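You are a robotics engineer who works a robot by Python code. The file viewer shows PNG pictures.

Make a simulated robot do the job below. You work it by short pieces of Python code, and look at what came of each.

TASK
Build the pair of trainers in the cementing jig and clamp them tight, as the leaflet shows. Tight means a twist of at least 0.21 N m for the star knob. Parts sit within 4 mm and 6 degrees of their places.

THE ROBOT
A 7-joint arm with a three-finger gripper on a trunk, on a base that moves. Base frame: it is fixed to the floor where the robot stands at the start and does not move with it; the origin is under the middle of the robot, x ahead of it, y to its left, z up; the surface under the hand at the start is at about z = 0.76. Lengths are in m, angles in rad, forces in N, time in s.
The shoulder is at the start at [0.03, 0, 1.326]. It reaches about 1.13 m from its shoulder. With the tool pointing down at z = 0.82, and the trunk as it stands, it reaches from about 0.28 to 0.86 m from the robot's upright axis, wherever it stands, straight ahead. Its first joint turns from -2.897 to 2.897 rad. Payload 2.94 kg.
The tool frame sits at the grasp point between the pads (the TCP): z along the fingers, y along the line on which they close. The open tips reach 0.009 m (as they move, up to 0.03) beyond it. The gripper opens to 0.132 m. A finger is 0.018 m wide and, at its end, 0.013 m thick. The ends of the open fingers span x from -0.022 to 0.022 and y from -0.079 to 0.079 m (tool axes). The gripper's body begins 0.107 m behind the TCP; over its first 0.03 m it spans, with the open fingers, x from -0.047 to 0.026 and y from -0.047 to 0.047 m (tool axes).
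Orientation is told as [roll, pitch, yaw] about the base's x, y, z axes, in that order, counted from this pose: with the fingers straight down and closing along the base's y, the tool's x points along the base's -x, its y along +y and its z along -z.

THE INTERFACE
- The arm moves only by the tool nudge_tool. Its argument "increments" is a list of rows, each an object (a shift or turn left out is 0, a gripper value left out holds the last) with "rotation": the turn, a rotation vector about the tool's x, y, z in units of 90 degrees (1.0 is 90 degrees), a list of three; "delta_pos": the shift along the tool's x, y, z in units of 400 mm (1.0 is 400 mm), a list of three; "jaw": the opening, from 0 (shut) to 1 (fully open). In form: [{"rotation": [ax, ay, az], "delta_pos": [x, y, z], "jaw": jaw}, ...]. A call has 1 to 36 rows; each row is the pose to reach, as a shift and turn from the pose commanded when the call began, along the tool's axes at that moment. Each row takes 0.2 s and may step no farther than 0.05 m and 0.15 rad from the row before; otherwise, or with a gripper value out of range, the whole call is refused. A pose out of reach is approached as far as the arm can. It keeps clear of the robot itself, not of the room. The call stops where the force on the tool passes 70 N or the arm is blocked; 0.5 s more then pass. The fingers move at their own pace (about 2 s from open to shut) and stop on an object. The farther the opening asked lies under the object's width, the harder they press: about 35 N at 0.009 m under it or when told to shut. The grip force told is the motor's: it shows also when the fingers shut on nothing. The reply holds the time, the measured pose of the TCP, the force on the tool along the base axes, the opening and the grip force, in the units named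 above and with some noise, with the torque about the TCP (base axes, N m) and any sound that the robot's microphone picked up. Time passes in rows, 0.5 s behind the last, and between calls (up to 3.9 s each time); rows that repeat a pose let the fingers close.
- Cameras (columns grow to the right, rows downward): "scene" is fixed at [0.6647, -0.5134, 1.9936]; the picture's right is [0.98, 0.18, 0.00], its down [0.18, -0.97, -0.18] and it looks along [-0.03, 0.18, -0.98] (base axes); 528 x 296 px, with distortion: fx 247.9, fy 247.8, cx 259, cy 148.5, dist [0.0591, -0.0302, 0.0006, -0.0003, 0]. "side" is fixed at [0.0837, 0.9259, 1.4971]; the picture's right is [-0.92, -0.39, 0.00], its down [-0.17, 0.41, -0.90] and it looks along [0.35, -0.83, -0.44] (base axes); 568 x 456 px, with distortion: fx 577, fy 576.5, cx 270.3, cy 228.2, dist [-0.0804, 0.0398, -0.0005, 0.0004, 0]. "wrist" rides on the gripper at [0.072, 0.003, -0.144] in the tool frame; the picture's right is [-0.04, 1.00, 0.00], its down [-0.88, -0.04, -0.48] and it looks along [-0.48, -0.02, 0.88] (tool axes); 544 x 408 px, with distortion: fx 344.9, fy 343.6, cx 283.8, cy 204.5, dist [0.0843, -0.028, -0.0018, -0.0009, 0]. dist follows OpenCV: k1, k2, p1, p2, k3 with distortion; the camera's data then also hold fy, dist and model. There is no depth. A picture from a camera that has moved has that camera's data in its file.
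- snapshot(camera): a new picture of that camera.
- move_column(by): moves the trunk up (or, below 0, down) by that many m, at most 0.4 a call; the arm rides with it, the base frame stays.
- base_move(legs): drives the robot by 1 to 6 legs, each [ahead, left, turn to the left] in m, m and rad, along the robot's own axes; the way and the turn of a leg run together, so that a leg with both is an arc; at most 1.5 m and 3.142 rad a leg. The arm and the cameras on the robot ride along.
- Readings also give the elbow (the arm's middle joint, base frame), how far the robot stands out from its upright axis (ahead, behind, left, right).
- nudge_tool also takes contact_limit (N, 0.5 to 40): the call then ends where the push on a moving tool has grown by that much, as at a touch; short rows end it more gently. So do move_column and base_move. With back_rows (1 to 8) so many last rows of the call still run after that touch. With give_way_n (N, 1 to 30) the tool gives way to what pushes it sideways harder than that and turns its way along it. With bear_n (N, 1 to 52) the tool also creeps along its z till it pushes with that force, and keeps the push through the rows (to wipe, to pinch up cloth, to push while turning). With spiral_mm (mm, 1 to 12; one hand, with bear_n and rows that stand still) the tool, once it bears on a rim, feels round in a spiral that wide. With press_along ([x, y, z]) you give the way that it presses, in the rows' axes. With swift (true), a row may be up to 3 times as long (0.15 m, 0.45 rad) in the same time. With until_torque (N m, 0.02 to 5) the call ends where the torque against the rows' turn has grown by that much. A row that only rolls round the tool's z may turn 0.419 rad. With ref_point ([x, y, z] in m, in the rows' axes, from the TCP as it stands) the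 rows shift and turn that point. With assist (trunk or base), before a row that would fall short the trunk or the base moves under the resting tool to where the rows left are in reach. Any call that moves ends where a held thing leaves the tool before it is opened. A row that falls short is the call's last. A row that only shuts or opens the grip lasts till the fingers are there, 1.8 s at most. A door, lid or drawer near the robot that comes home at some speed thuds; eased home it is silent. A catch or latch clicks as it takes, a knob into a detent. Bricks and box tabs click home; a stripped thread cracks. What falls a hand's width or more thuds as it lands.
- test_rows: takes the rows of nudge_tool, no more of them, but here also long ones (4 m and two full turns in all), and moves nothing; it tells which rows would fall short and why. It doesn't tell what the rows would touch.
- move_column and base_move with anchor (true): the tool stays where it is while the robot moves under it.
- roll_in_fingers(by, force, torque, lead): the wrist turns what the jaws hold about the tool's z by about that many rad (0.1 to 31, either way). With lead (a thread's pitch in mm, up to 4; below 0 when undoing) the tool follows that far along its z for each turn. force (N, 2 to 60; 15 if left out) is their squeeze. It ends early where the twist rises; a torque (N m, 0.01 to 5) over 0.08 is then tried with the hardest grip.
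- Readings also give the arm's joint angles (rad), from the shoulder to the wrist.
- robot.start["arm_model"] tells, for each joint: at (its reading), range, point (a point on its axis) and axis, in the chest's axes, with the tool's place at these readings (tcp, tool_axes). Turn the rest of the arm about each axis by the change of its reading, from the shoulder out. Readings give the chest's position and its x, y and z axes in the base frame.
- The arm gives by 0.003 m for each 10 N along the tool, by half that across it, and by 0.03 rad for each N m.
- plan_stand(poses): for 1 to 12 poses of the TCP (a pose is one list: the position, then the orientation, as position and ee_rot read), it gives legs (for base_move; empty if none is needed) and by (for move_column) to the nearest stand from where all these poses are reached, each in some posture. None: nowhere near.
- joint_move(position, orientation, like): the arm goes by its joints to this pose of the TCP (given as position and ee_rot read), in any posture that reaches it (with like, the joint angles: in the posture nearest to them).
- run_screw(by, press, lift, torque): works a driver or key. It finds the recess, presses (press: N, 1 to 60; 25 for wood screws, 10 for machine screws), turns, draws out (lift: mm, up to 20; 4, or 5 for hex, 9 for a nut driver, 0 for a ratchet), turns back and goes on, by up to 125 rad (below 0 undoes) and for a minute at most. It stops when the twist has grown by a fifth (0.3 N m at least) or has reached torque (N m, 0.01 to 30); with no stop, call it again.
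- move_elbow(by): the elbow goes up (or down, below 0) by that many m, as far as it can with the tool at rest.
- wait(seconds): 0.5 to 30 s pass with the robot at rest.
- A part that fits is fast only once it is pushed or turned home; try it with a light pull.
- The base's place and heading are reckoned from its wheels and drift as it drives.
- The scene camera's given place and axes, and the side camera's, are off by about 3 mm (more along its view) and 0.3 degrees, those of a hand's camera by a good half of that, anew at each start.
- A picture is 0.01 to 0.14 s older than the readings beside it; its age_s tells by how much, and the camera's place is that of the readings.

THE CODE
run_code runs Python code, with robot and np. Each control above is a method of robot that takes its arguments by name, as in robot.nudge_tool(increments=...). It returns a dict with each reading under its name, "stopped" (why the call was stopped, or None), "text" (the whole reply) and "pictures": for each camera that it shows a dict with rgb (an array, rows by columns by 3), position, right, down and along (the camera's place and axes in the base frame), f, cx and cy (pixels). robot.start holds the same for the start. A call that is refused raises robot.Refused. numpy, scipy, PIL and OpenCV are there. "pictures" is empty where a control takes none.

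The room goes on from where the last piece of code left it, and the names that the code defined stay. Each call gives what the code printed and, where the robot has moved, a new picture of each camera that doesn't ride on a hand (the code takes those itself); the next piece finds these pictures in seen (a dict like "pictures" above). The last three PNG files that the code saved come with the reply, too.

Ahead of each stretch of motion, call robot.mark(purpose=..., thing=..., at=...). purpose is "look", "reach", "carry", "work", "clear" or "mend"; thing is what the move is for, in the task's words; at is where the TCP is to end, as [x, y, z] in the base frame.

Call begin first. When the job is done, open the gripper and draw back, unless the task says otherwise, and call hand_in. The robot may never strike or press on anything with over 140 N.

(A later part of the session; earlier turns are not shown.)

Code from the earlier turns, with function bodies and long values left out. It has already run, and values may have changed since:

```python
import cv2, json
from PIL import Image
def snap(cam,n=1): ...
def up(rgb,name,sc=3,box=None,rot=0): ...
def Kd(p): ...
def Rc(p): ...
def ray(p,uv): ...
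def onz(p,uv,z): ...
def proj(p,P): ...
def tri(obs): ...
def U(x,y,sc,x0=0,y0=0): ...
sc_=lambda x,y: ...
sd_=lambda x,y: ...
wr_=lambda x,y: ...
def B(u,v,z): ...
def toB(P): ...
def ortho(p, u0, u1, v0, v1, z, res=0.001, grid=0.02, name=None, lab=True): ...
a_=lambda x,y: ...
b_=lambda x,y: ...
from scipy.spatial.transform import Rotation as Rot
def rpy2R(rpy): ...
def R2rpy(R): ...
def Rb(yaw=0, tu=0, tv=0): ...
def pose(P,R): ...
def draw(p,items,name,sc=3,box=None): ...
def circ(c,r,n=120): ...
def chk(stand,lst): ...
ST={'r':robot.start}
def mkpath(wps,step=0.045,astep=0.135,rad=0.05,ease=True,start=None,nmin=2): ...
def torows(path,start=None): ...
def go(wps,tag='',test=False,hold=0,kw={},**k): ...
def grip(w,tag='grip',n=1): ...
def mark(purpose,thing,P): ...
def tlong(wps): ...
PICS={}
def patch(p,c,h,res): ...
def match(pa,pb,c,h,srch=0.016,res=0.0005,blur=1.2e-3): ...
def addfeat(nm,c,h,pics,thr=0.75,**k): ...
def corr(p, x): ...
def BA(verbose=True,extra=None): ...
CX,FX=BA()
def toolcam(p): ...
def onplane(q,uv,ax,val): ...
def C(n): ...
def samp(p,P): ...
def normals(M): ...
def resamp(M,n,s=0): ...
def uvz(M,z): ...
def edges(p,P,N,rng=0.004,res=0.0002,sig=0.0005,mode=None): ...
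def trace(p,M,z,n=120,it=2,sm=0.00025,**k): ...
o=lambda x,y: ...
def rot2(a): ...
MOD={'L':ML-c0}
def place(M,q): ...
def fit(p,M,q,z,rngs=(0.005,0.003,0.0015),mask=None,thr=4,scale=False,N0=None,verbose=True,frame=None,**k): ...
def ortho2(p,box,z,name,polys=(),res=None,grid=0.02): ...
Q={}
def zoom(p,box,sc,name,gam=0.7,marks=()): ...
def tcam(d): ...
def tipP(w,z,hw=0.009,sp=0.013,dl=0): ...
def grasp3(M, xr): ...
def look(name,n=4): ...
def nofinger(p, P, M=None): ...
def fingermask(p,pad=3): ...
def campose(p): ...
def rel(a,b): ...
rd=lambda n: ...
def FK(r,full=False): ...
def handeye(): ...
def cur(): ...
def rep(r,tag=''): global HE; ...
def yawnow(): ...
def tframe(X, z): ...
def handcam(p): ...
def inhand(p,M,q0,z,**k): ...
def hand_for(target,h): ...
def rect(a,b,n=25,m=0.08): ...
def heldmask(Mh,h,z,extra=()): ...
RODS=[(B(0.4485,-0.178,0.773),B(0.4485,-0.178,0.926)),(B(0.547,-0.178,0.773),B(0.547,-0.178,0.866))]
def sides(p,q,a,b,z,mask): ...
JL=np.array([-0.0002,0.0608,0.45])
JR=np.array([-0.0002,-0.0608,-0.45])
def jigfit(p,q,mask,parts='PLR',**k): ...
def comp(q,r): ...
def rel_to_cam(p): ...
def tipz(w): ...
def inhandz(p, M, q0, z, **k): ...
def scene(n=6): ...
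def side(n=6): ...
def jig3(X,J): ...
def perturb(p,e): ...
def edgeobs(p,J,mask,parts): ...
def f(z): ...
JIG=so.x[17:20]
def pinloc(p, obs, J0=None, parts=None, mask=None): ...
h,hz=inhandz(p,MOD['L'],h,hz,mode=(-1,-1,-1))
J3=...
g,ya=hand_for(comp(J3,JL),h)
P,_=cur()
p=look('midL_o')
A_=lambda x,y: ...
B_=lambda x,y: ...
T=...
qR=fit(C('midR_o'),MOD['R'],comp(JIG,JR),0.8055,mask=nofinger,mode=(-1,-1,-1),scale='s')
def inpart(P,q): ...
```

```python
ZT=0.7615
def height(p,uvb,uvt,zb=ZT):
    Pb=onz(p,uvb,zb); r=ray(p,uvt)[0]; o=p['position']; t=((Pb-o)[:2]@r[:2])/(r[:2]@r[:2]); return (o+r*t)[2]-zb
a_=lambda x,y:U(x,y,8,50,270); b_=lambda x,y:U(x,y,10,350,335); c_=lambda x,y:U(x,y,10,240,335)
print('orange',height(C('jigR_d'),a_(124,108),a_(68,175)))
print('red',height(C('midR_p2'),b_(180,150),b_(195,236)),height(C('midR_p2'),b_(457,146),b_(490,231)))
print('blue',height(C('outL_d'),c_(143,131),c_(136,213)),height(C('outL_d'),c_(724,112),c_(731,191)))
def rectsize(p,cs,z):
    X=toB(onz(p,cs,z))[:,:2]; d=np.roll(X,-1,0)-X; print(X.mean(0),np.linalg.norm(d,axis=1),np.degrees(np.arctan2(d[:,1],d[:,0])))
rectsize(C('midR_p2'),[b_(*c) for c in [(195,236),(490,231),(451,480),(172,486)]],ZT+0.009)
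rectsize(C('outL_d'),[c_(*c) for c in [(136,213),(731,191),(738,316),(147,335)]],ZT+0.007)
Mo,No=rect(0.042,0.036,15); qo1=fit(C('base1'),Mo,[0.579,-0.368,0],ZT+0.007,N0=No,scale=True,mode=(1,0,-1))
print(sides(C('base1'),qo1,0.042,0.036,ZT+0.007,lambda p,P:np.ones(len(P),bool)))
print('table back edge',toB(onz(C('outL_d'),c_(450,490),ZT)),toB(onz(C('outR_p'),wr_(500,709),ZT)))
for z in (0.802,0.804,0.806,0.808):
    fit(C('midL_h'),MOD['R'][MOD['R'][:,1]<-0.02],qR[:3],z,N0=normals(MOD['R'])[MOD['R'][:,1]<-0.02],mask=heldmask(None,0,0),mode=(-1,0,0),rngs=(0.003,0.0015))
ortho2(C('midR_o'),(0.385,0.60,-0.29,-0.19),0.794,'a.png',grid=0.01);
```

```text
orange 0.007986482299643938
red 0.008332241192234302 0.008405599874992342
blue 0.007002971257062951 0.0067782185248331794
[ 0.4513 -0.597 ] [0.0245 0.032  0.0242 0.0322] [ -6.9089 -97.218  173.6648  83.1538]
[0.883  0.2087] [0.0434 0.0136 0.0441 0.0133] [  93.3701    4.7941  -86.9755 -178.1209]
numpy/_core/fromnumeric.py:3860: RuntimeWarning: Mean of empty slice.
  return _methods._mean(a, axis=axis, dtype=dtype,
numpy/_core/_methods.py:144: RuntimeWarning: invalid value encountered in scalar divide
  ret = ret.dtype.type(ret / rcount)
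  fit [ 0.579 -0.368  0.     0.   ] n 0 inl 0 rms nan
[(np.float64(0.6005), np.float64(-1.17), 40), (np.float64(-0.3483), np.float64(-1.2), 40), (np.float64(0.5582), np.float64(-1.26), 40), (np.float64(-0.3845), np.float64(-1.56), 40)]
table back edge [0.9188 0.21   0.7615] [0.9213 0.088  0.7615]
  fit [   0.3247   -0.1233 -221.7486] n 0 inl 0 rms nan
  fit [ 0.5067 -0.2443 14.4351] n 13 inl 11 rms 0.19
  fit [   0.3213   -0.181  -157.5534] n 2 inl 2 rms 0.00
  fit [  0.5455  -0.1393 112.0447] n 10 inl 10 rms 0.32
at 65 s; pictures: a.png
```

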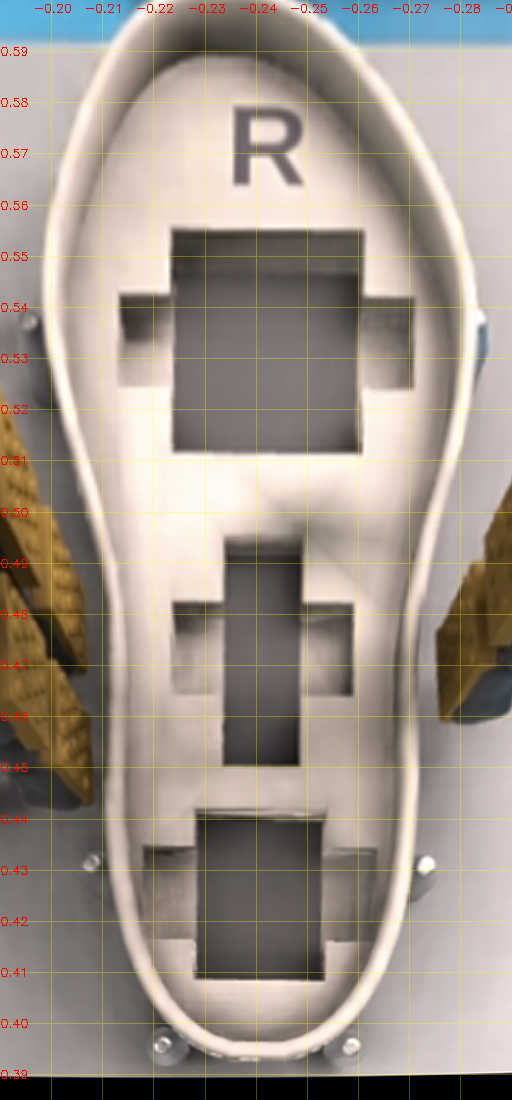

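```python
ZF=0.794
def seg(a,b,n,nrm):
    t=np.linspace(0,1,n)[:,None]; return np.array(a)*(1-t)+np.array(b)*t,np.repeat([nrm],n,0).astype(float)
def pocket(cx,L,W,n=10):
    S=[seg((cx+L/2,-W/2+0.002),(cx+L/2,W/2-0.002),n,(1,0)),seg((cx-L/2,-W/2+0.002),(cx-L/2,W/2-0.002),n,(-1,0))]
    for s_ in (1,-1):
        S.append(seg((cx-L/2+0.0015,s_*W/2),(cx-0.0105,s_*W/2),n//2,(0,s_))); S.append(seg((cx+0.0105,s_*W/2),(cx+L/2-0.0015,s_*W/2),n//2,(0,s_)))
    for s_ in (1,-1):
        S.append(seg((cx+0.009,s_*(W/2+0.002)),(cx+0.009,s_*(W/2+0.008)),n//2,(1,0))); S.append(seg((cx-0.009,s_*(W/2+0.002)),(cx-0.009,s_*(W/2+0.008)),n//2,(-1,0)))
    return S
PK={'heel':[-0.0665,0.033,0.0256],'shank':[-0.019,0.0445,0.0152],'fore':[0.042,0.0437,0.0376]}
def pkmodel(which=('heel','shank','fore')):
    S=[s for k in which for s in pocket(*PK[k])]; return np.vstack([a for a,b in S]),np.vstack([b for a,b in S])
def pkfit(p,q,z=ZF,mask=None,which=('heel','shank','fore'),rngs=(0.003,0.0015,0.001),**k):
    M,N=pkmodel(which); return fit(p,M,q,z,N0=N,mask=mask or nofinger,mode=(1,1,1),rngs=rngs,sig=0.0004,**k)
for n,q0 in [('midR_o',[0.4915,-0.2413,-0.4]),('midL_o',[0.492,-0.117,-0.4])]:
    p=C(n); q=pkfit(p,q0,scale='s'); q=pkfit(p,q[:3]); Q[n]=q
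    for k in PK:
        out=[]
        for M,N in pocket(*PK[k]):
            d,b=edges(p,uvz(place(M,q),ZF),uvz(N@rot2(q[2]).T,0),rng=0.0012,sig=0.0004,mode=(1,1,1)); out.append(round(1000*float(np.median(d[b>4])),2) if (b>4).any() else None)
        print(n,k,out)
# finger profile on its near face
q=tcam(CX['W'])
print([tuple((1000*onplane(q,uv,0,0.009)[1:]).round(1)) for uv in [(134,177),(128,177),(122,176),(112,178),(104,180.5),(100,186),(97,192),(100,201)]])
for k,v in {'sillcorner':[('S0',U(492,510,6,230,90)),('D0',U(181,576,4,150,0))],'framecorner':[('S0',U(524,518,6,230,90)),('D0',U(180,560,4,150,0))],'mullion':[('S0',U(352,965,6,230,90)),('D0',U(434,420,4,150,0))]}.items():
    X,e=tri([(C(n),uv) for n,uv in v]); print(k,toB(X),e)
def box(x0,x1,y0,y1,z0,z1,n=12):
    t=np.linspace(0,1,n); o=[]
    for a in(0,1):
        for b in(0,1):
            o+=[np.c_[t,a+0*t,b+0*t],np.c_[a+0*t,t,b+0*t],np.c_[a+0*t,b+0*t,t]]
    return np.vstack(o)*[x1-x0,y1-y0,z1-z0]+[x0,y0,z0]
P,R=cur(); D1=side(); g_=dict(C(D1)); g_['rgb']=(255*(D1['rgb']/255.)**0.7).astype(np.uint8)
tw=lambda X:X@R.T+P
it=[(tw(box(-0.026,0.026,-0.047,0.047,-0.167,-0.107)),(0,255,0)),(tw(circ([0,0,-0.21],0.04,40)),(0,255,255)),(tw(circ([0,0,-0.268],0.05,40)),(255,255,0)),(tw(box(0.06,0.092,-0.013,0.019,-0.172,-0.138,6)),(255,0,255))]
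draw(g_,it,'a.png',8,(290,125,380,290));
```

```text
fit [ 0.4915 -0.2415 -0.6807 -0.0035] n 176 inl 176 rms 0.30
  fit [ 0.4915 -0.2415 -0.6786] n 172 inl 172 rms 0.33
midR_o heel [-0.79, -0.04, -0.52, -0.07, -0.03, -0.64, 0.46, -0.34, 0.73, -0.25]
midR_o shank [0.34, -0.07, -0.0, 0.2, -0.16, 0.02, 0.75, -0.57, 0.75, -0.64]
midR_o fore [-0.11, 0.18, -0.55, 0.12, 0.07, 0.1, -0.2, 0.33, -0.19, 0.32]
  fit [ 0.4932 -0.1157 -0.5823 -0.0045] n 176 inl 176 rms 0.31
  fit [ 0.4933 -0.1157 -0.5653] n 176 inl 176 rms 0.33
midL_o heel [0.13, 0.15, -0.04, -0.05, 0.0, -0.34, 0.46, -0.24, 0.49, -0.24]
midL_o shank [0.45, -0.05, -0.07, 0.2, -0.03, 0.02, 0.71, -0.54, 0.8, -0.69]
midL_o fore [-0.56, 0.25, -0.48, 0.01, -0.01, 0.02, -0.31, 0.09, -0.15, 0.28]
[(np.float64(-67.3), np.float64(7.3)), (np.float64(-70.2), np.float64(7.5)), (np.float64(-73.5), np.float64(8.9)), (np.float64(-77.3), np.float64(6.9)), (np.float64(-79.7), np.float64(4.3)), (np.float64(-78.8), np.float64(-1.8)), (np.float64(-77.2), np.float64(-7.9)), (np.float64(-71.9), np.float64(-16.7))]
sillcorner [ 0.9365 -0.1607  0.9973] [2.0, 2.0]
framecorner [ 0.9499 -0.1633  1.0072] [5.7, 5.7]
mullion [ 0.9557 -0.4552  1.0441] [2.1, 2.1]
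at 65 s; pictures: a.png
```

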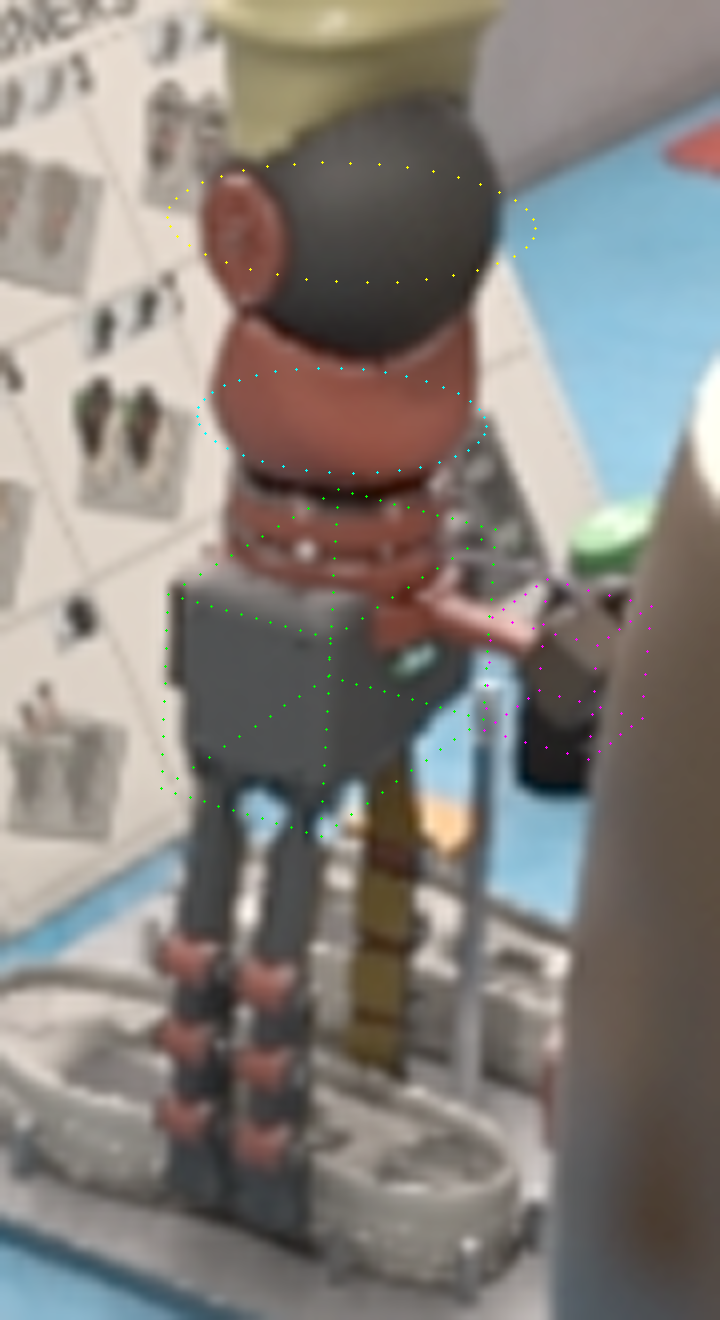

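```python
PK={'heel':[-0.0663,0.033,0.0256],'shank':[-0.0186,0.045,0.0153],'fore':[0.0418,0.0438,0.0376]}
print('leaflet corner',toB(onz(C('midL_d'),wr_(345,717),0.764)),toB(onz(C('jigR_d'),wr_(641,741),0.764)))
P,_=cur(); mark('reach','orange forefoot pad',B(0.745,-0.155,0.794))
go([(P+[0,0,0.10],None,None),(B(0.66,-0.115,0.92),Rb(0),None),(B(0.742,-0.14,0.89),Rb(0),0.06),(B(0.742,-0.146,0.825),Rb(0),None)],'pre or2',rad=[0.04,0.04,0.03])
p=look('or2_p'); up(p['rgb'],'a.png',2)
ortho2(C(p),(0.66,0.94,-0.25,-0.05),ZT+0.008,'b.png',grid=0.01);
```

```text
leaflet corner [ 0.6448 -0.2052  0.764 ] [ 0.6438 -0.2076  0.764 ]
pre or2 t=68.3 uvz [ 0.7406 -0.146   0.8251] yaw 0.07 zax [0.0031 0.0033] F [ 0.3 -0.  -1.1] T [ 0.03  0.02 -0.01] w 0.0599 ff 0.1 stop None
at 68 s; pictures: scene, side, a.png, b.png
```

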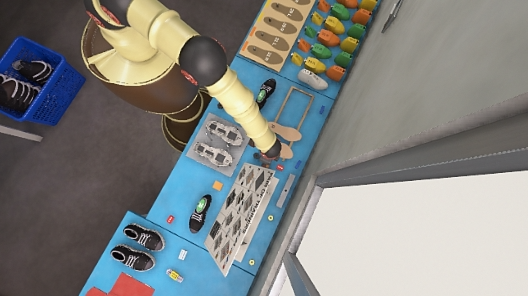

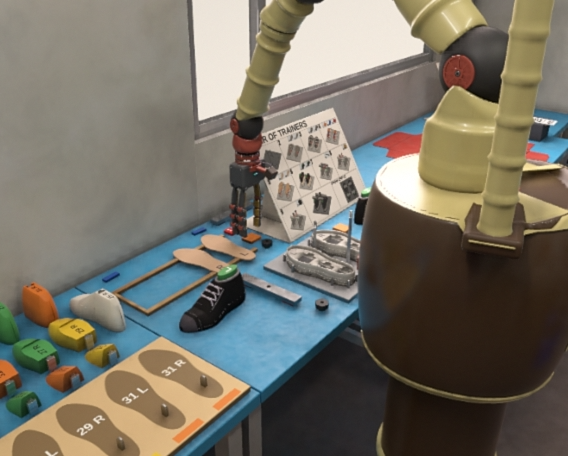

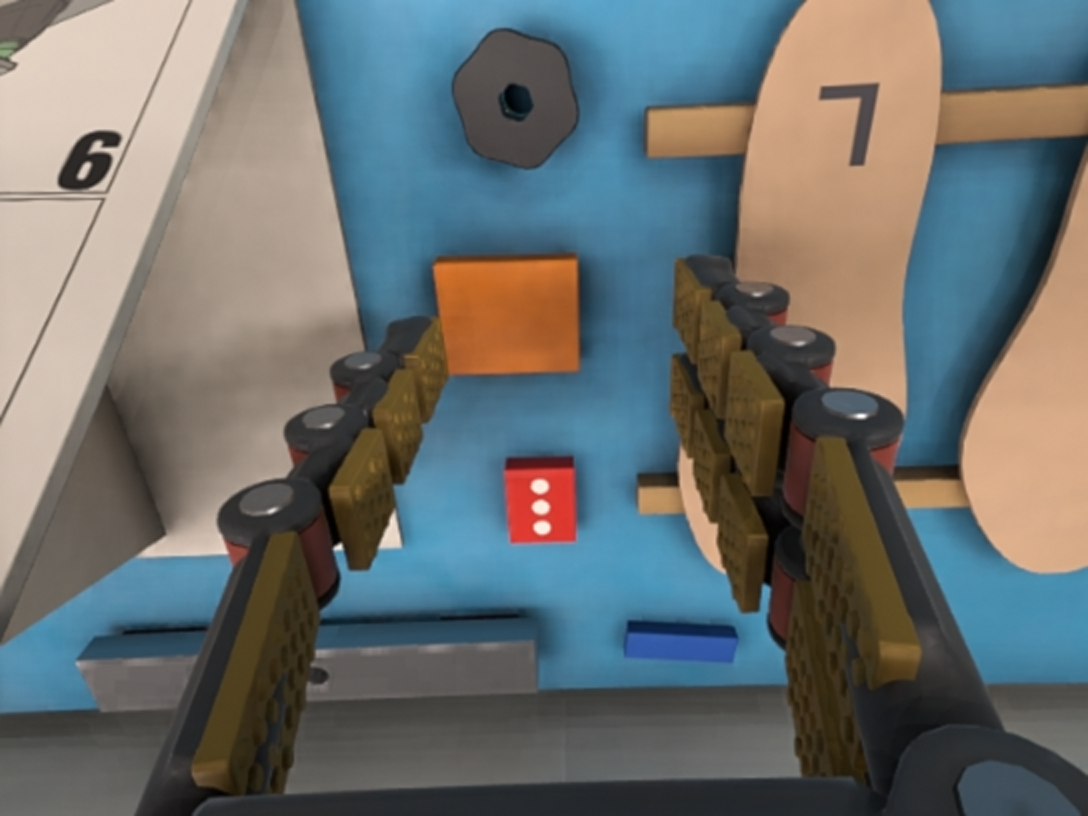

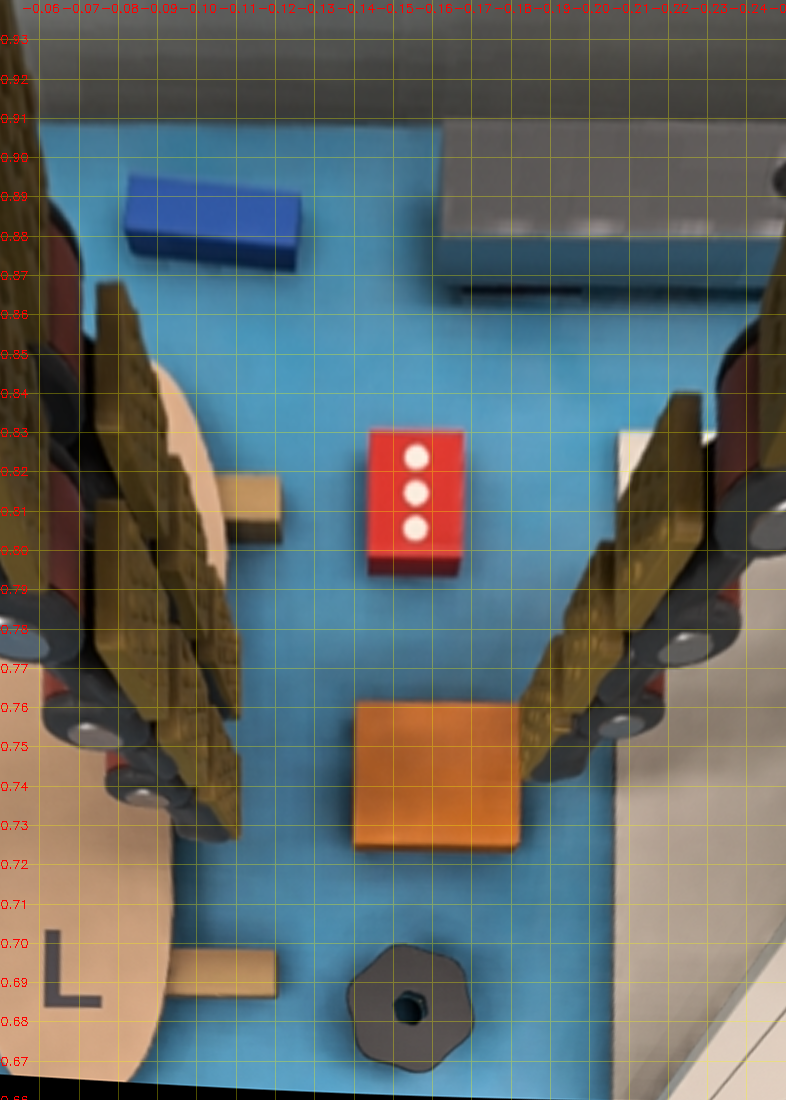

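```python
INS={'or':(0.0423,0.0363,0.008),'blue':(0.0437,0.0135,0.007),'red':(0.032,0.0243,0.0084)}
def boxfit(p,kind,q0,z=None,mask=None,rngs=(0.003,0.0015,0.001),**k):
    L,W,H=INS[kind]; M,N=rect(L,W,14,0.1); return fit(p,M,q0,ZT+H if z is None else z,N0=N,mask=mask or nofinger,rngs=rngs,sig=0.0004,thr=3,**k)
pc=C('or2_p')
qo=boxfit(pc,'or',[0.7432,-0.1613,90],scale='s',rngs=(0.001,0.001))
Q['red2']=boxfit(pc,'red',[0.8147,-0.156,0],scale='s',rngs=(0.0015,0.001))
Q['blue2']=boxfit(pc,'blue',[0.8875,-0.1045,83],z=ZT+0.007,scale='s',rngs=(0.003,0.001))
ya=qo[2]-90; g=[qo[0],-0.1535]
go([(B(g[0],g[1],0.812),Rb(ya),0.064),(B(g[0],g[1],0.7937),Rb(ya),None)],'down',step=0.008,rad=0.004,kw=dict(contact_limit=4))
p=look('or2_d'); up(p['rgb'],'a.png',2)
boxfit(C(p),'or',qo[:3],scale='s')
```

```text
fit [ 0.7432 -0.1612 89.2598 -0.0014] n 48 inl 48 rms 0.05
  fit [ 0.814  -0.1557 -0.8159  0.0002] n 56 inl 56 rms 0.05
  fit [ 0.8875 -0.1031 83.9466  0.0238] n 35 inl 35 rms 0.16
down t=70.7 uvz [ 0.745  -0.1545  0.794 ] yaw -0.48 zax [-0.0041 -0.001 ] F [0.8 0.4 0. ] T [ 0.    0.   -0.01] w 0.0638 ff 0.0 stop None
  fit [ 0.7442 -0.1611 89.171   0.0009] n 56 inl 56 rms 0.06
at 71 s; pictures: scene, side, a.png
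```

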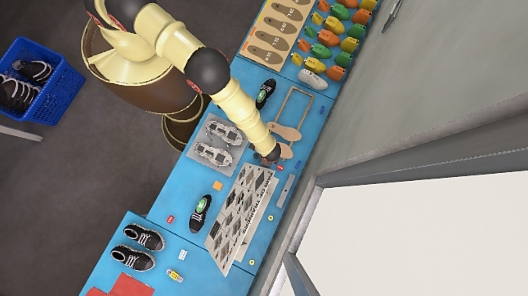

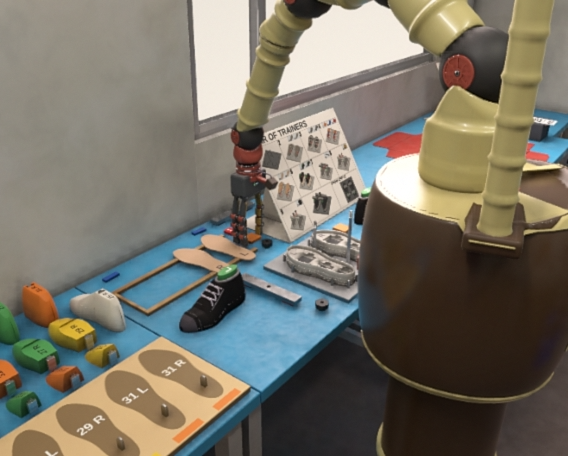

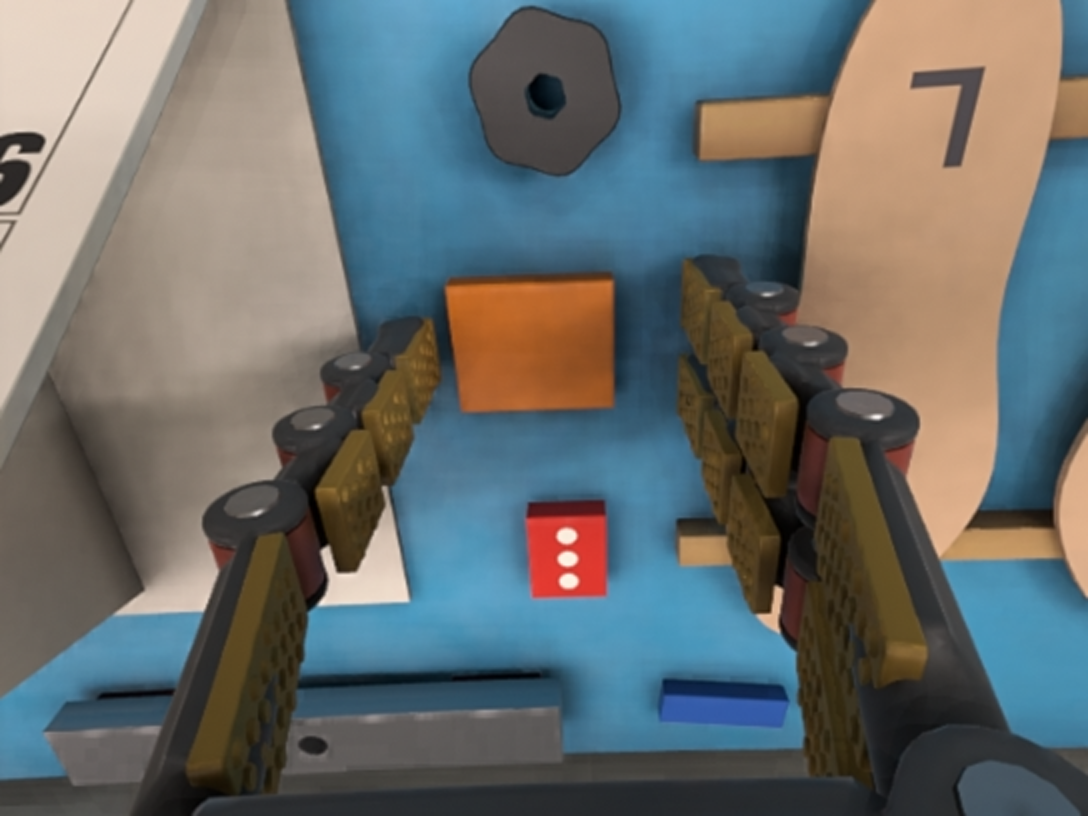

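```python
grip(0.036)
def boxhand(p,kind,q0,z,**k):
    L,W,H=INS[kind]; M,N=rect(L,W,14,0.1); hc=handcam(p); kw=dict(N0=N,frame=tframe,sig=0.0004,thr=3,mask=lambda p,P,M=None:tipfree(p,P)); kw.update(k)
    for i in range(2):
        q=fit(hc,M,q0[:3],z,scale='s',verbose=False,rngs=(0.002,0.001) if i==0 else (0.001,),**kw); dz=-q[3]*(z+0.143); z+=dz; q0=q.copy(); q0[0]+=dz*(q[0]+0.072)/(z+0.143)
    q=fit(hc,M,q0[:3],z,rngs=(0.001,),**kw); print('  depth %.4f'%z); return q,z
def tipfree(p,P): return np.ones(len(P),bool)
p=look('or2_g'); h,hz=boxhand(p,'or',[-0.001,0,90],0.0245)
zoom(p,(210,120,350,225),8,'b.png')
assert 0.038<ST['r']['grip_width']<0.046
def ptarget(qs,k,turn=0): return comp(qs,[PK[k][0],0,turn])
g,ya=hand_for(ptarget(Q['midL_o'],'fore',180),h); print(g,ya)
P,_=cur(); mark('carry','orange forefoot pad',B(*g,0.822))
go([(P+B(0,0.008,0.075),None,None),(B(0.65,-0.11,0.89),Rb(15),None),(B(g[0],g[1],0.88),Rb(ya),None),(B(g[0],g[1],0.838),Rb(ya),None)],'hover',rad=[0.03,0.04,0.015])
p=look('or2_h'); up(p['rgb'],'a.png',2)
h,hz=boxhand(p,'or',h,hz)
```

```text
grip t=71.9 uvz [ 0.744  -0.153   0.7942] yaw -0.36 zax [-0.0042  0.0007] F [-0.2  0.4  0.4] T [ 0.01  0.01 -0.01] w 0.0421 ff 19.2 stop None
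    ['mean force: [0.06, -0.09, 0.21]']
  fit [ 0.     -0.0003 89.9517] n 56 inl 56 rms 0.21
  depth 0.0250
[ 0.5348 -0.1161] 89.48293650742302
hover t=75.8 uvz [ 0.5352 -0.1167  0.84  ] yaw 89.10 zax [0.001  0.0031] F [-0.1  0.4 -0.5] T [-0.01 -0.01  0.03] w 0.0421 ff 18.6 stop None
  fit [ 0.0001 -0.0003 90.2121] n 56 inl 56 rms 0.17
  depth 0.0254
at 76 s; pictures: scene, side, b.png, a.png
```

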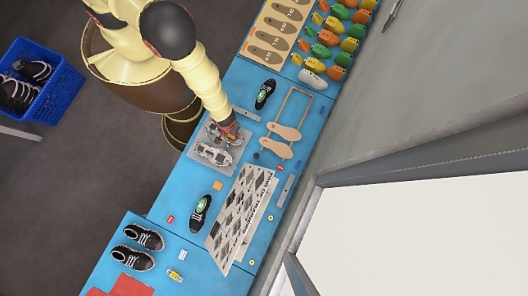

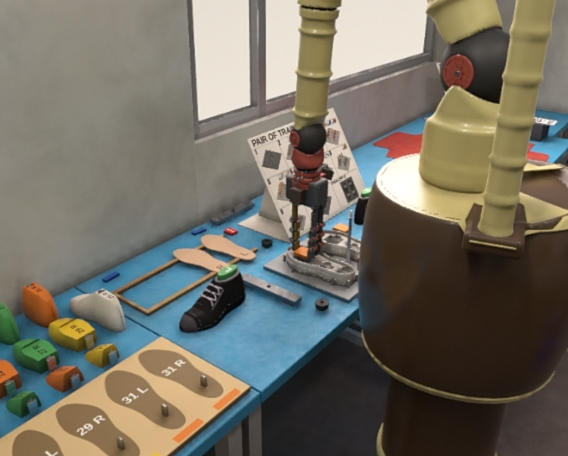

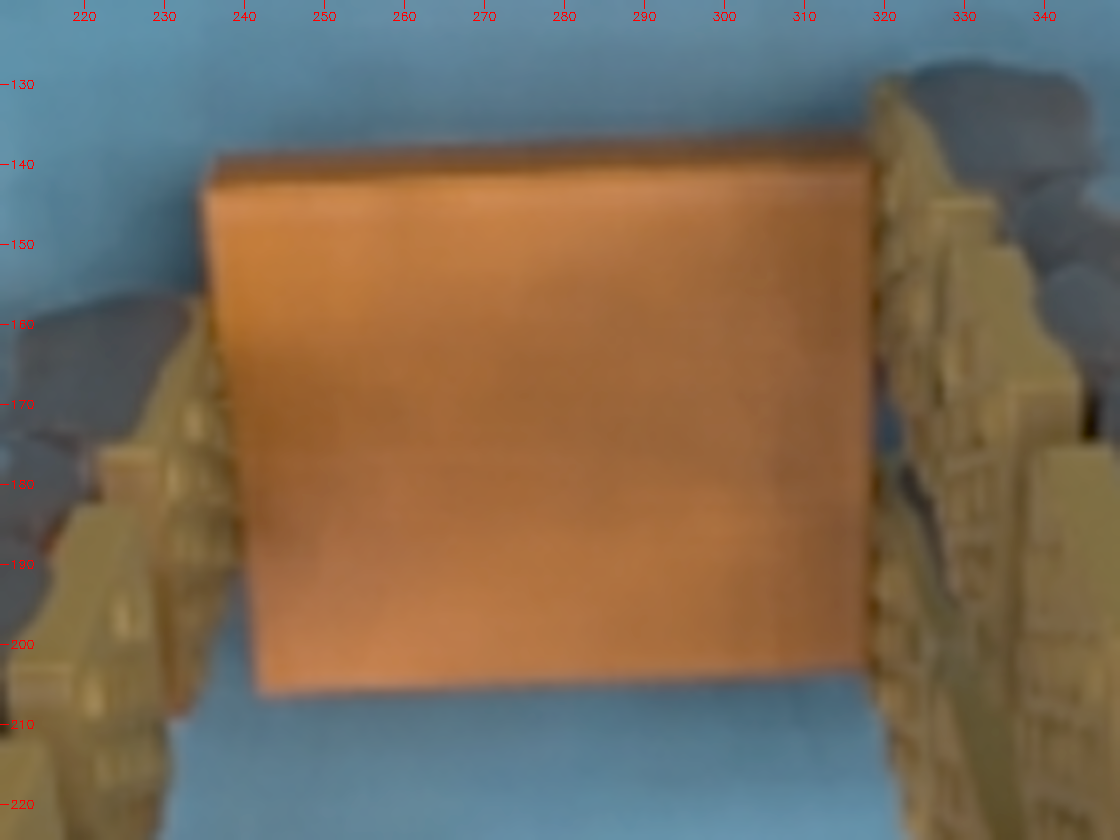

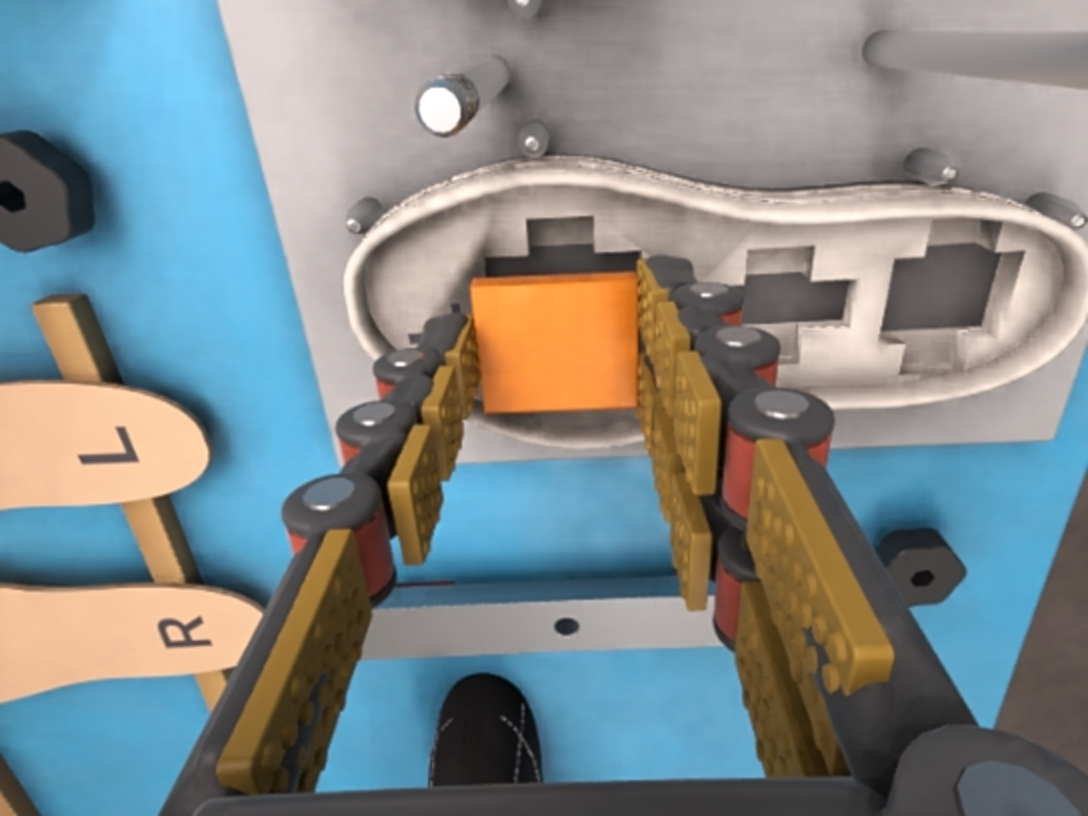

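```python
def insmask(kind,h,hz):
    L,W,H=INS[kind]; cs=np.array([[L,W],[-L,W],[-L,-W],[L,-W]])/2
    def f(p,P,M=None):
        m=fingermask(p,2); q=tcam(CX['W']); X=place(cs,h); uv=proj(q,np.vstack([tframe(X,hz),tframe(X,hz+H)]))
        hull=cv2.convexHull(uv.astype(np.float32)).round().astype(np.int32); cv2.fillConvexPoly(m,hull,255); cv2.polylines(m,[hull],True,255,7)
        for a,b in RODS:
            Ls=np.linspace(a,b,12); u2=proj(p,Ls)
            for i in range(11):
                if u2[i,0]>-5000 and u2[i+1,0]>-5000: cv2.line(m,tuple(u2[i].round().astype(int)),tuple(u2[i+1].round().astype(int)),255,int(8+345*0.008/np.linalg.norm(Ls[i+1]-p['position'])))
        uv=np.atleast_2d(proj(p,P)); x=np.clip(uv[:,0].round().astype(int),0,543); y=np.clip(uv[:,1].round().astype(int),0,407)
        return m[y,x]==0
    return f
def showpk(p,q,kind,h,hz,name='b.png',z=ZF,box=(170,80,420,240),sc=5):
    M,N=pkmodel(); L,W,H=INS[kind]; Mi,_=rect(L,W,14,0.0)
    mk=list(proj(p,uvz(place(M,q),z))); im=zoom(p,box,sc,None,0.9,mk)
    for zz,col in((hz,(0,255,0)),(hz+H,(0,255,255))):
        for a in proj(tcam(CX['W']),tframe(place(Mi,h),zz)): cv2.circle(im,(int((a[0]-box[0]+0.5)*sc),int((a[1]-box[1]+0.5)*sc)),1,col,-1)
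    Image.fromarray(im).save(name)
pc=C('or2_h'); mk=insmask('or',h,hz)
q=pkfit(pc,Q['midL_o'],mask=mk,scale='s'); q=pkfit(pc,q[:3],mask=mk)
print(hand_for(ptarget(q,'fore',180),h),toB(cur()[0]),yawnow())
showpk(pc,q,'or',h,hz,box=(220,90,530,220))
```

```text
fit [ 0.4918 -0.1169 -0.7354  0.0017] n 112 inl 112 rms 0.31
  fit [ 0.4918 -0.1169 -0.7347] n 112 inl 112 rms 0.32
(array([ 0.5333, -0.1175]), np.float64(89.05315243085961)) [ 0.5352 -0.1167  0.84  ] 89.10138918805322
at 76 s; pictures: b.png
```

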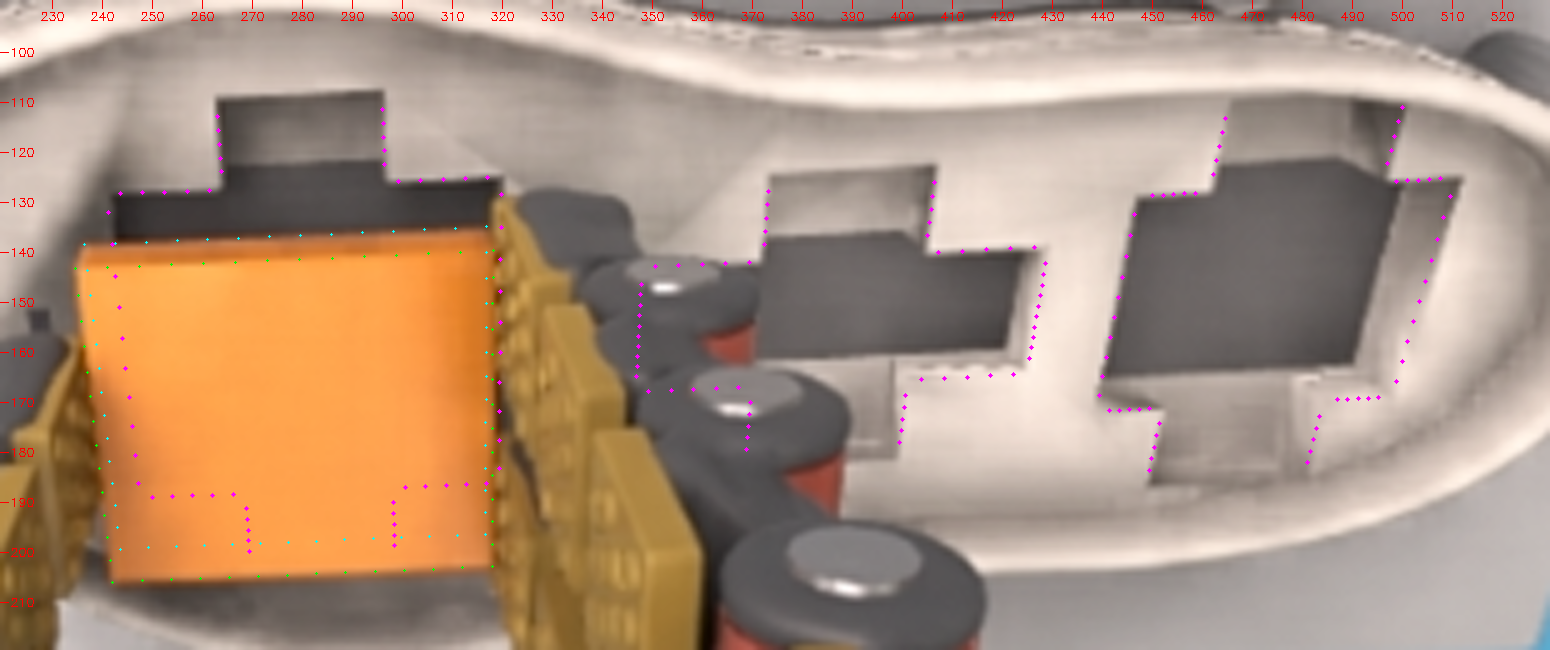

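```python
def Ryaw(ya): return Rot.from_euler('z',np.radians(ya-yawnow())).as_matrix()@cur()[1]
def aim(p,q,k,turn,h,hz,kind):
    # TCP (u,v) and yaw that put the held insert's underside over the pocket, allowing for the hand's lean
    g,ya=hand_for(ptarget(q,k,turn),h); zax=toB(cur()[1][:,2]); return g-zax[:2]*(hz+INS[kind][2]),ya
g,ya=aim(pc,q,'fore',180,h,hz,'or')
go([(B(g[0],g[1],0.829),Ryaw(ya),None)],'mouth',step=0.005)
p=look('or2_m'); pc=C(p); h,hz=boxhand(p,'or',h,hz); mk=insmask('or',h,hz)
qs=pkfit(pc,q,mask=mk,scale='s'); q=pkfit(pc,qs[:3],mask=mk)
g,ya=aim(pc,q,'fore',180,h,hz,'or'); print('err mm',(g-toB(cur()[0])[:2])*1000,ya-yawnow())
showpk(pc,q,'or',h,hz,box=(220,100,360,220),sc=8)
```

```text
mouth t=76.9 uvz [ 0.5337 -0.1171  0.827 ] yaw 89.16 zax [-0.0003  0.0014] F [-0.1  0.6 -0.3] T [-0.01 -0.01  0.  ] w 0.0421 ff 18.7 stop None
  fit [ 0.0003 -0.0004 90.1726] n 56 inl 56 rms 0.16
  depth 0.0260
  fit [ 0.4927 -0.1173 -0.5031 -0.008 ] n 98 inl 98 rms 0.29
  fit [ 0.4931 -0.1174 -0.633 ] n 95 inl 95 rms 0.33
err mm [ 0.775  -1.1046] 0.031791533865487054
at 77 s; pictures: scene, side, b.png
```

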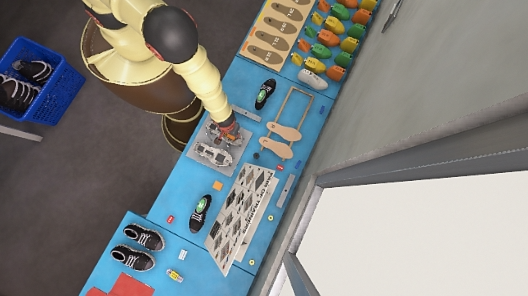

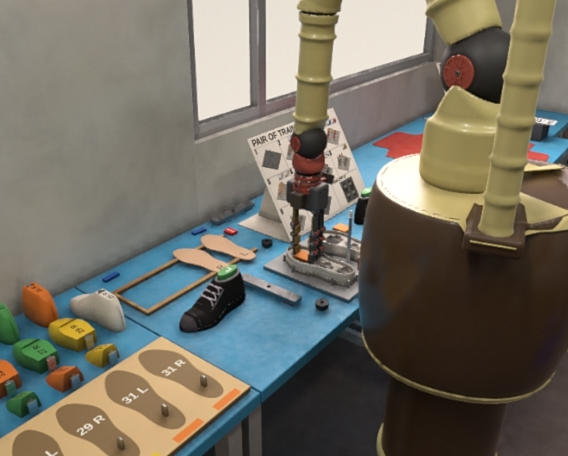

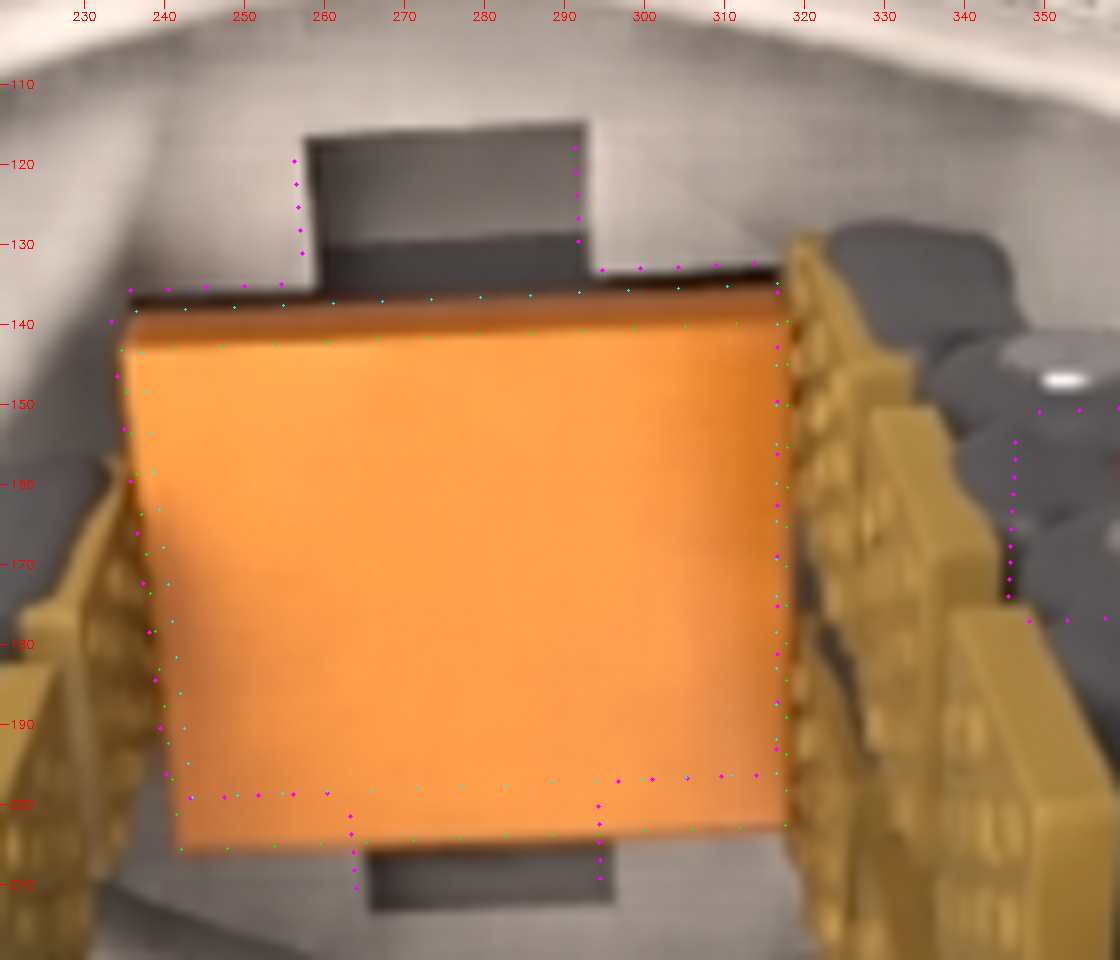

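```python
def pkfitz(p,q,mask,z=ZF,**k):
    o=toB(p['position'])
    for i in range(3):
        qs=pkfit(p,q[:3],z=z,mask=mask,scale='s',verbose=False,rngs=(0.003,0.0015,0.001) if i==0 else (0.001,),**k)
        f=1/(1+qs[3]); z=o[2]-(o[2]-z)*f; q=np.r_[o[:2]+(qs[:2]-o[:2])*f,qs[2]]
    q=pkfit(p,q,z=z,mask=mask,rngs=(0.001,),**k); print('  floor z %.4f'%z); return q,z
def check(name,kind,k,turn,q,h,hz,**kw):
    p=look(name) if name not in PICS else PICS[name]; pc=C(p); h,hz=boxhand(p,kind,h,hz); q,zf=pkfitz(pc,q,insmask(kind,h,hz),**kw)
    g,ya=aim(pc,q,k,turn,h,hz,kind); P=toB(cur()[0]); gap=P[2]-hz-INS[kind][2]-zf
    print('  err mm',((g-P[:2])*1000).round(2),'yaw %.2f'%(ya-yawnow()),'underside over mouth %.1f mm'%(gap*1000))
    showpk(pc,q,kind,h,hz,z=zf,box=(210,100,360,230),sc=7); return q,zf,h,hz,g,ya
q,zf,h,hz,g,ya=check('or2_m','or','fore',180,q,h,hz)
z0=toB(cur()[0])[2]
go([(B(g[0],g[1],z0-0.0005),None,None),(B(g[0],g[1],zf+0.026),None,None)],'insert',step=0.002,rad=0,kw=dict(contact_limit=3))
q,zf,h,hz,g,ya=check('or2_i','or','fore',180,q,h,hz)
```

```text
fit [ 0.0003 -0.0004 90.1726] n 56 inl 56 rms 0.16
  depth 0.0260
  fit [ 0.4924 -0.1167 -0.5033] n 98 inl 98 rms 0.29
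  floor z 0.7926
  err mm [ 0.09 -0.34] yaw 0.16 underside over mouth 0.4 mm
insert t=78.1 uvz [ 0.5325 -0.1168  0.8245] yaw 89.21 zax [-0.0003  0.0019] F [-0.1  0.6  0. ] T [-0.01 -0.02 -0.02] w 0.0421 ff 18.6 stop stopped in row 4: the force on the tool changed by as much as was asked; the commanded pose now lies on the row's line, as far along as the tool got
    ["stopped in row 4: the force on the tool changed by as much as was asked; the commanded pose now lies on the row's line, as far along as the tool got"]
  fit [ 0.0003 -0.0004 90.2106] n 56 inl 56 rms 0.15
  depth 0.0261
  fit [ 0.4913 -0.1151 -0.6433] n 99 inl 99 rms 0.29
  floor z 0.7928
  err mm [0.19 0.85] yaw -0.06 underside over mouth -2.4 mm
at 78 s; pictures: scene, side, b.png
```

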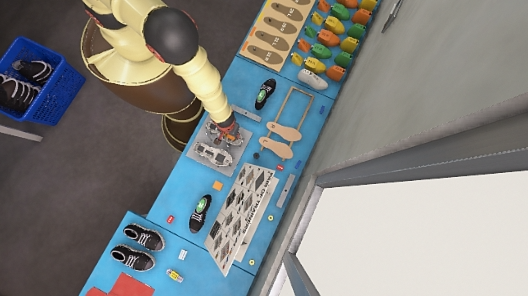

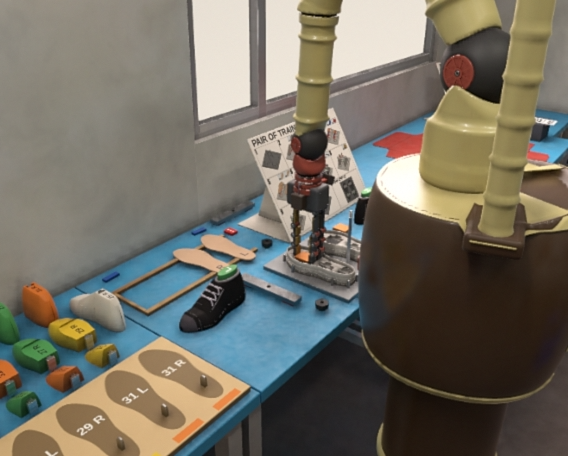

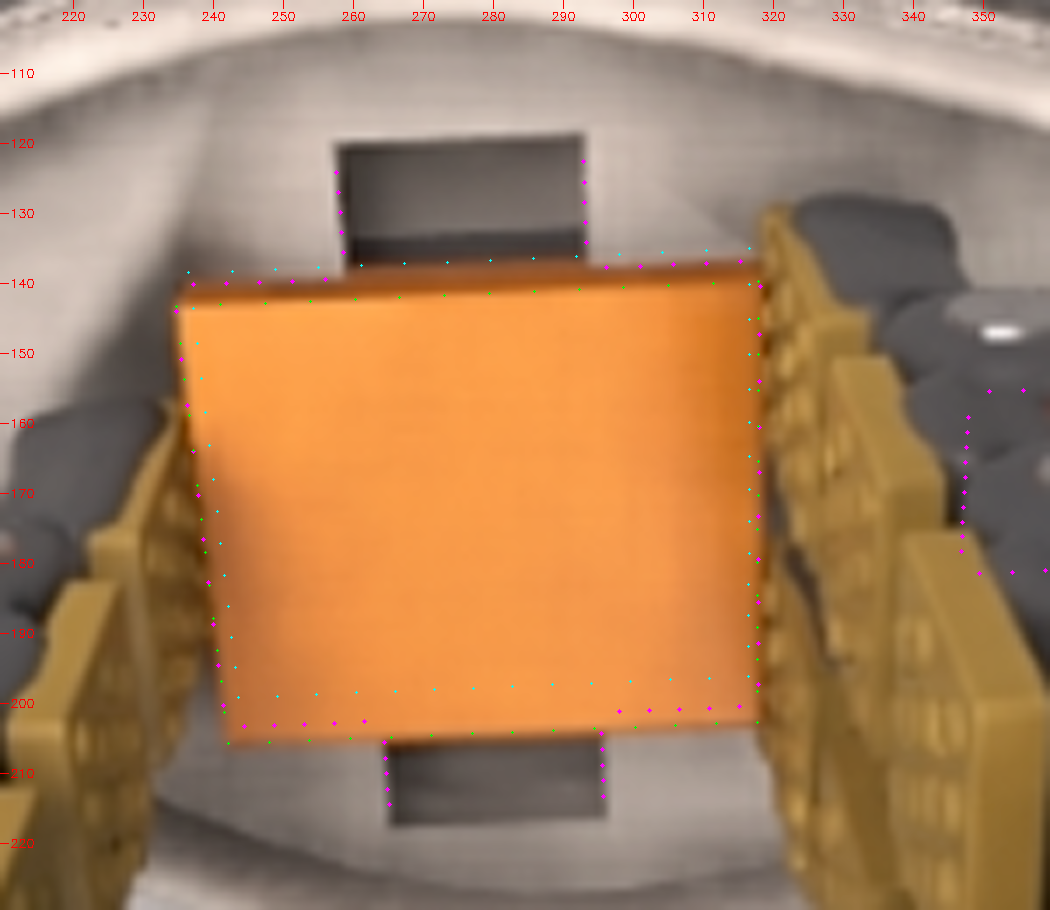

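```python
P,_=cur(); mark('clear','orange forefoot pad',P+[0,0,0.1])
grip(0.047,'open')
p=look('or2_o'); zoom(p,(200,90,380,240),6,'b.png',0.9)
def seated(p,kind,k,q,turn=0):
    pc=C(p); q,zf=pkfitz(pc,q,insmask(kind,h,hz)); t=ptarget(q,k,turn); o=toB(pc['position']); z=zf
    for i in range(2):
        qs=boxfit(pc,kind,t,z=z,scale='s',mask=tipfree_,verbose=False,rngs=(0.0015,0.001)); f=1/(1+qs[3]); z=o[2]-(o[2]-z)*f; t2=np.r_[o[:2]+(qs[:2]-o[:2])*f,qs[2]]; t=t2
    print('  insert off pocket mm',((t[:2]-ptarget(q,k)[:2])*1000).round(2),'yaw %.1f'%(t[2]-q[2]-turn),'top over floor %.1f mm'%((z-zf)*1000)); return q
tipfree_=lambda p,P,M=None:np.ones(len(P),bool)
Q['shoeL']=seated(p,'or','fore',q)
```

```text
open t=79.4 uvz [ 0.5335 -0.1182  0.824 ] yaw 89.19 zax [-0.0001  0.0008] F [-0.2 -0.1  0.1] T [-0.04 -0.01 -0.01] w 0.0476 ff 0.0 stop None
    ['mean force: [-0.25, 0.15, 0.58]']
  fit [ 0.492  -0.117  -0.7287] n 93 inl 93 rms 0.31
  floor z 0.7924
  insert off pocket mm [-0.8  -1.18] yaw 0.3 top over floor 1.8 mm
at 79 s; pictures: scene, side, b.png
```

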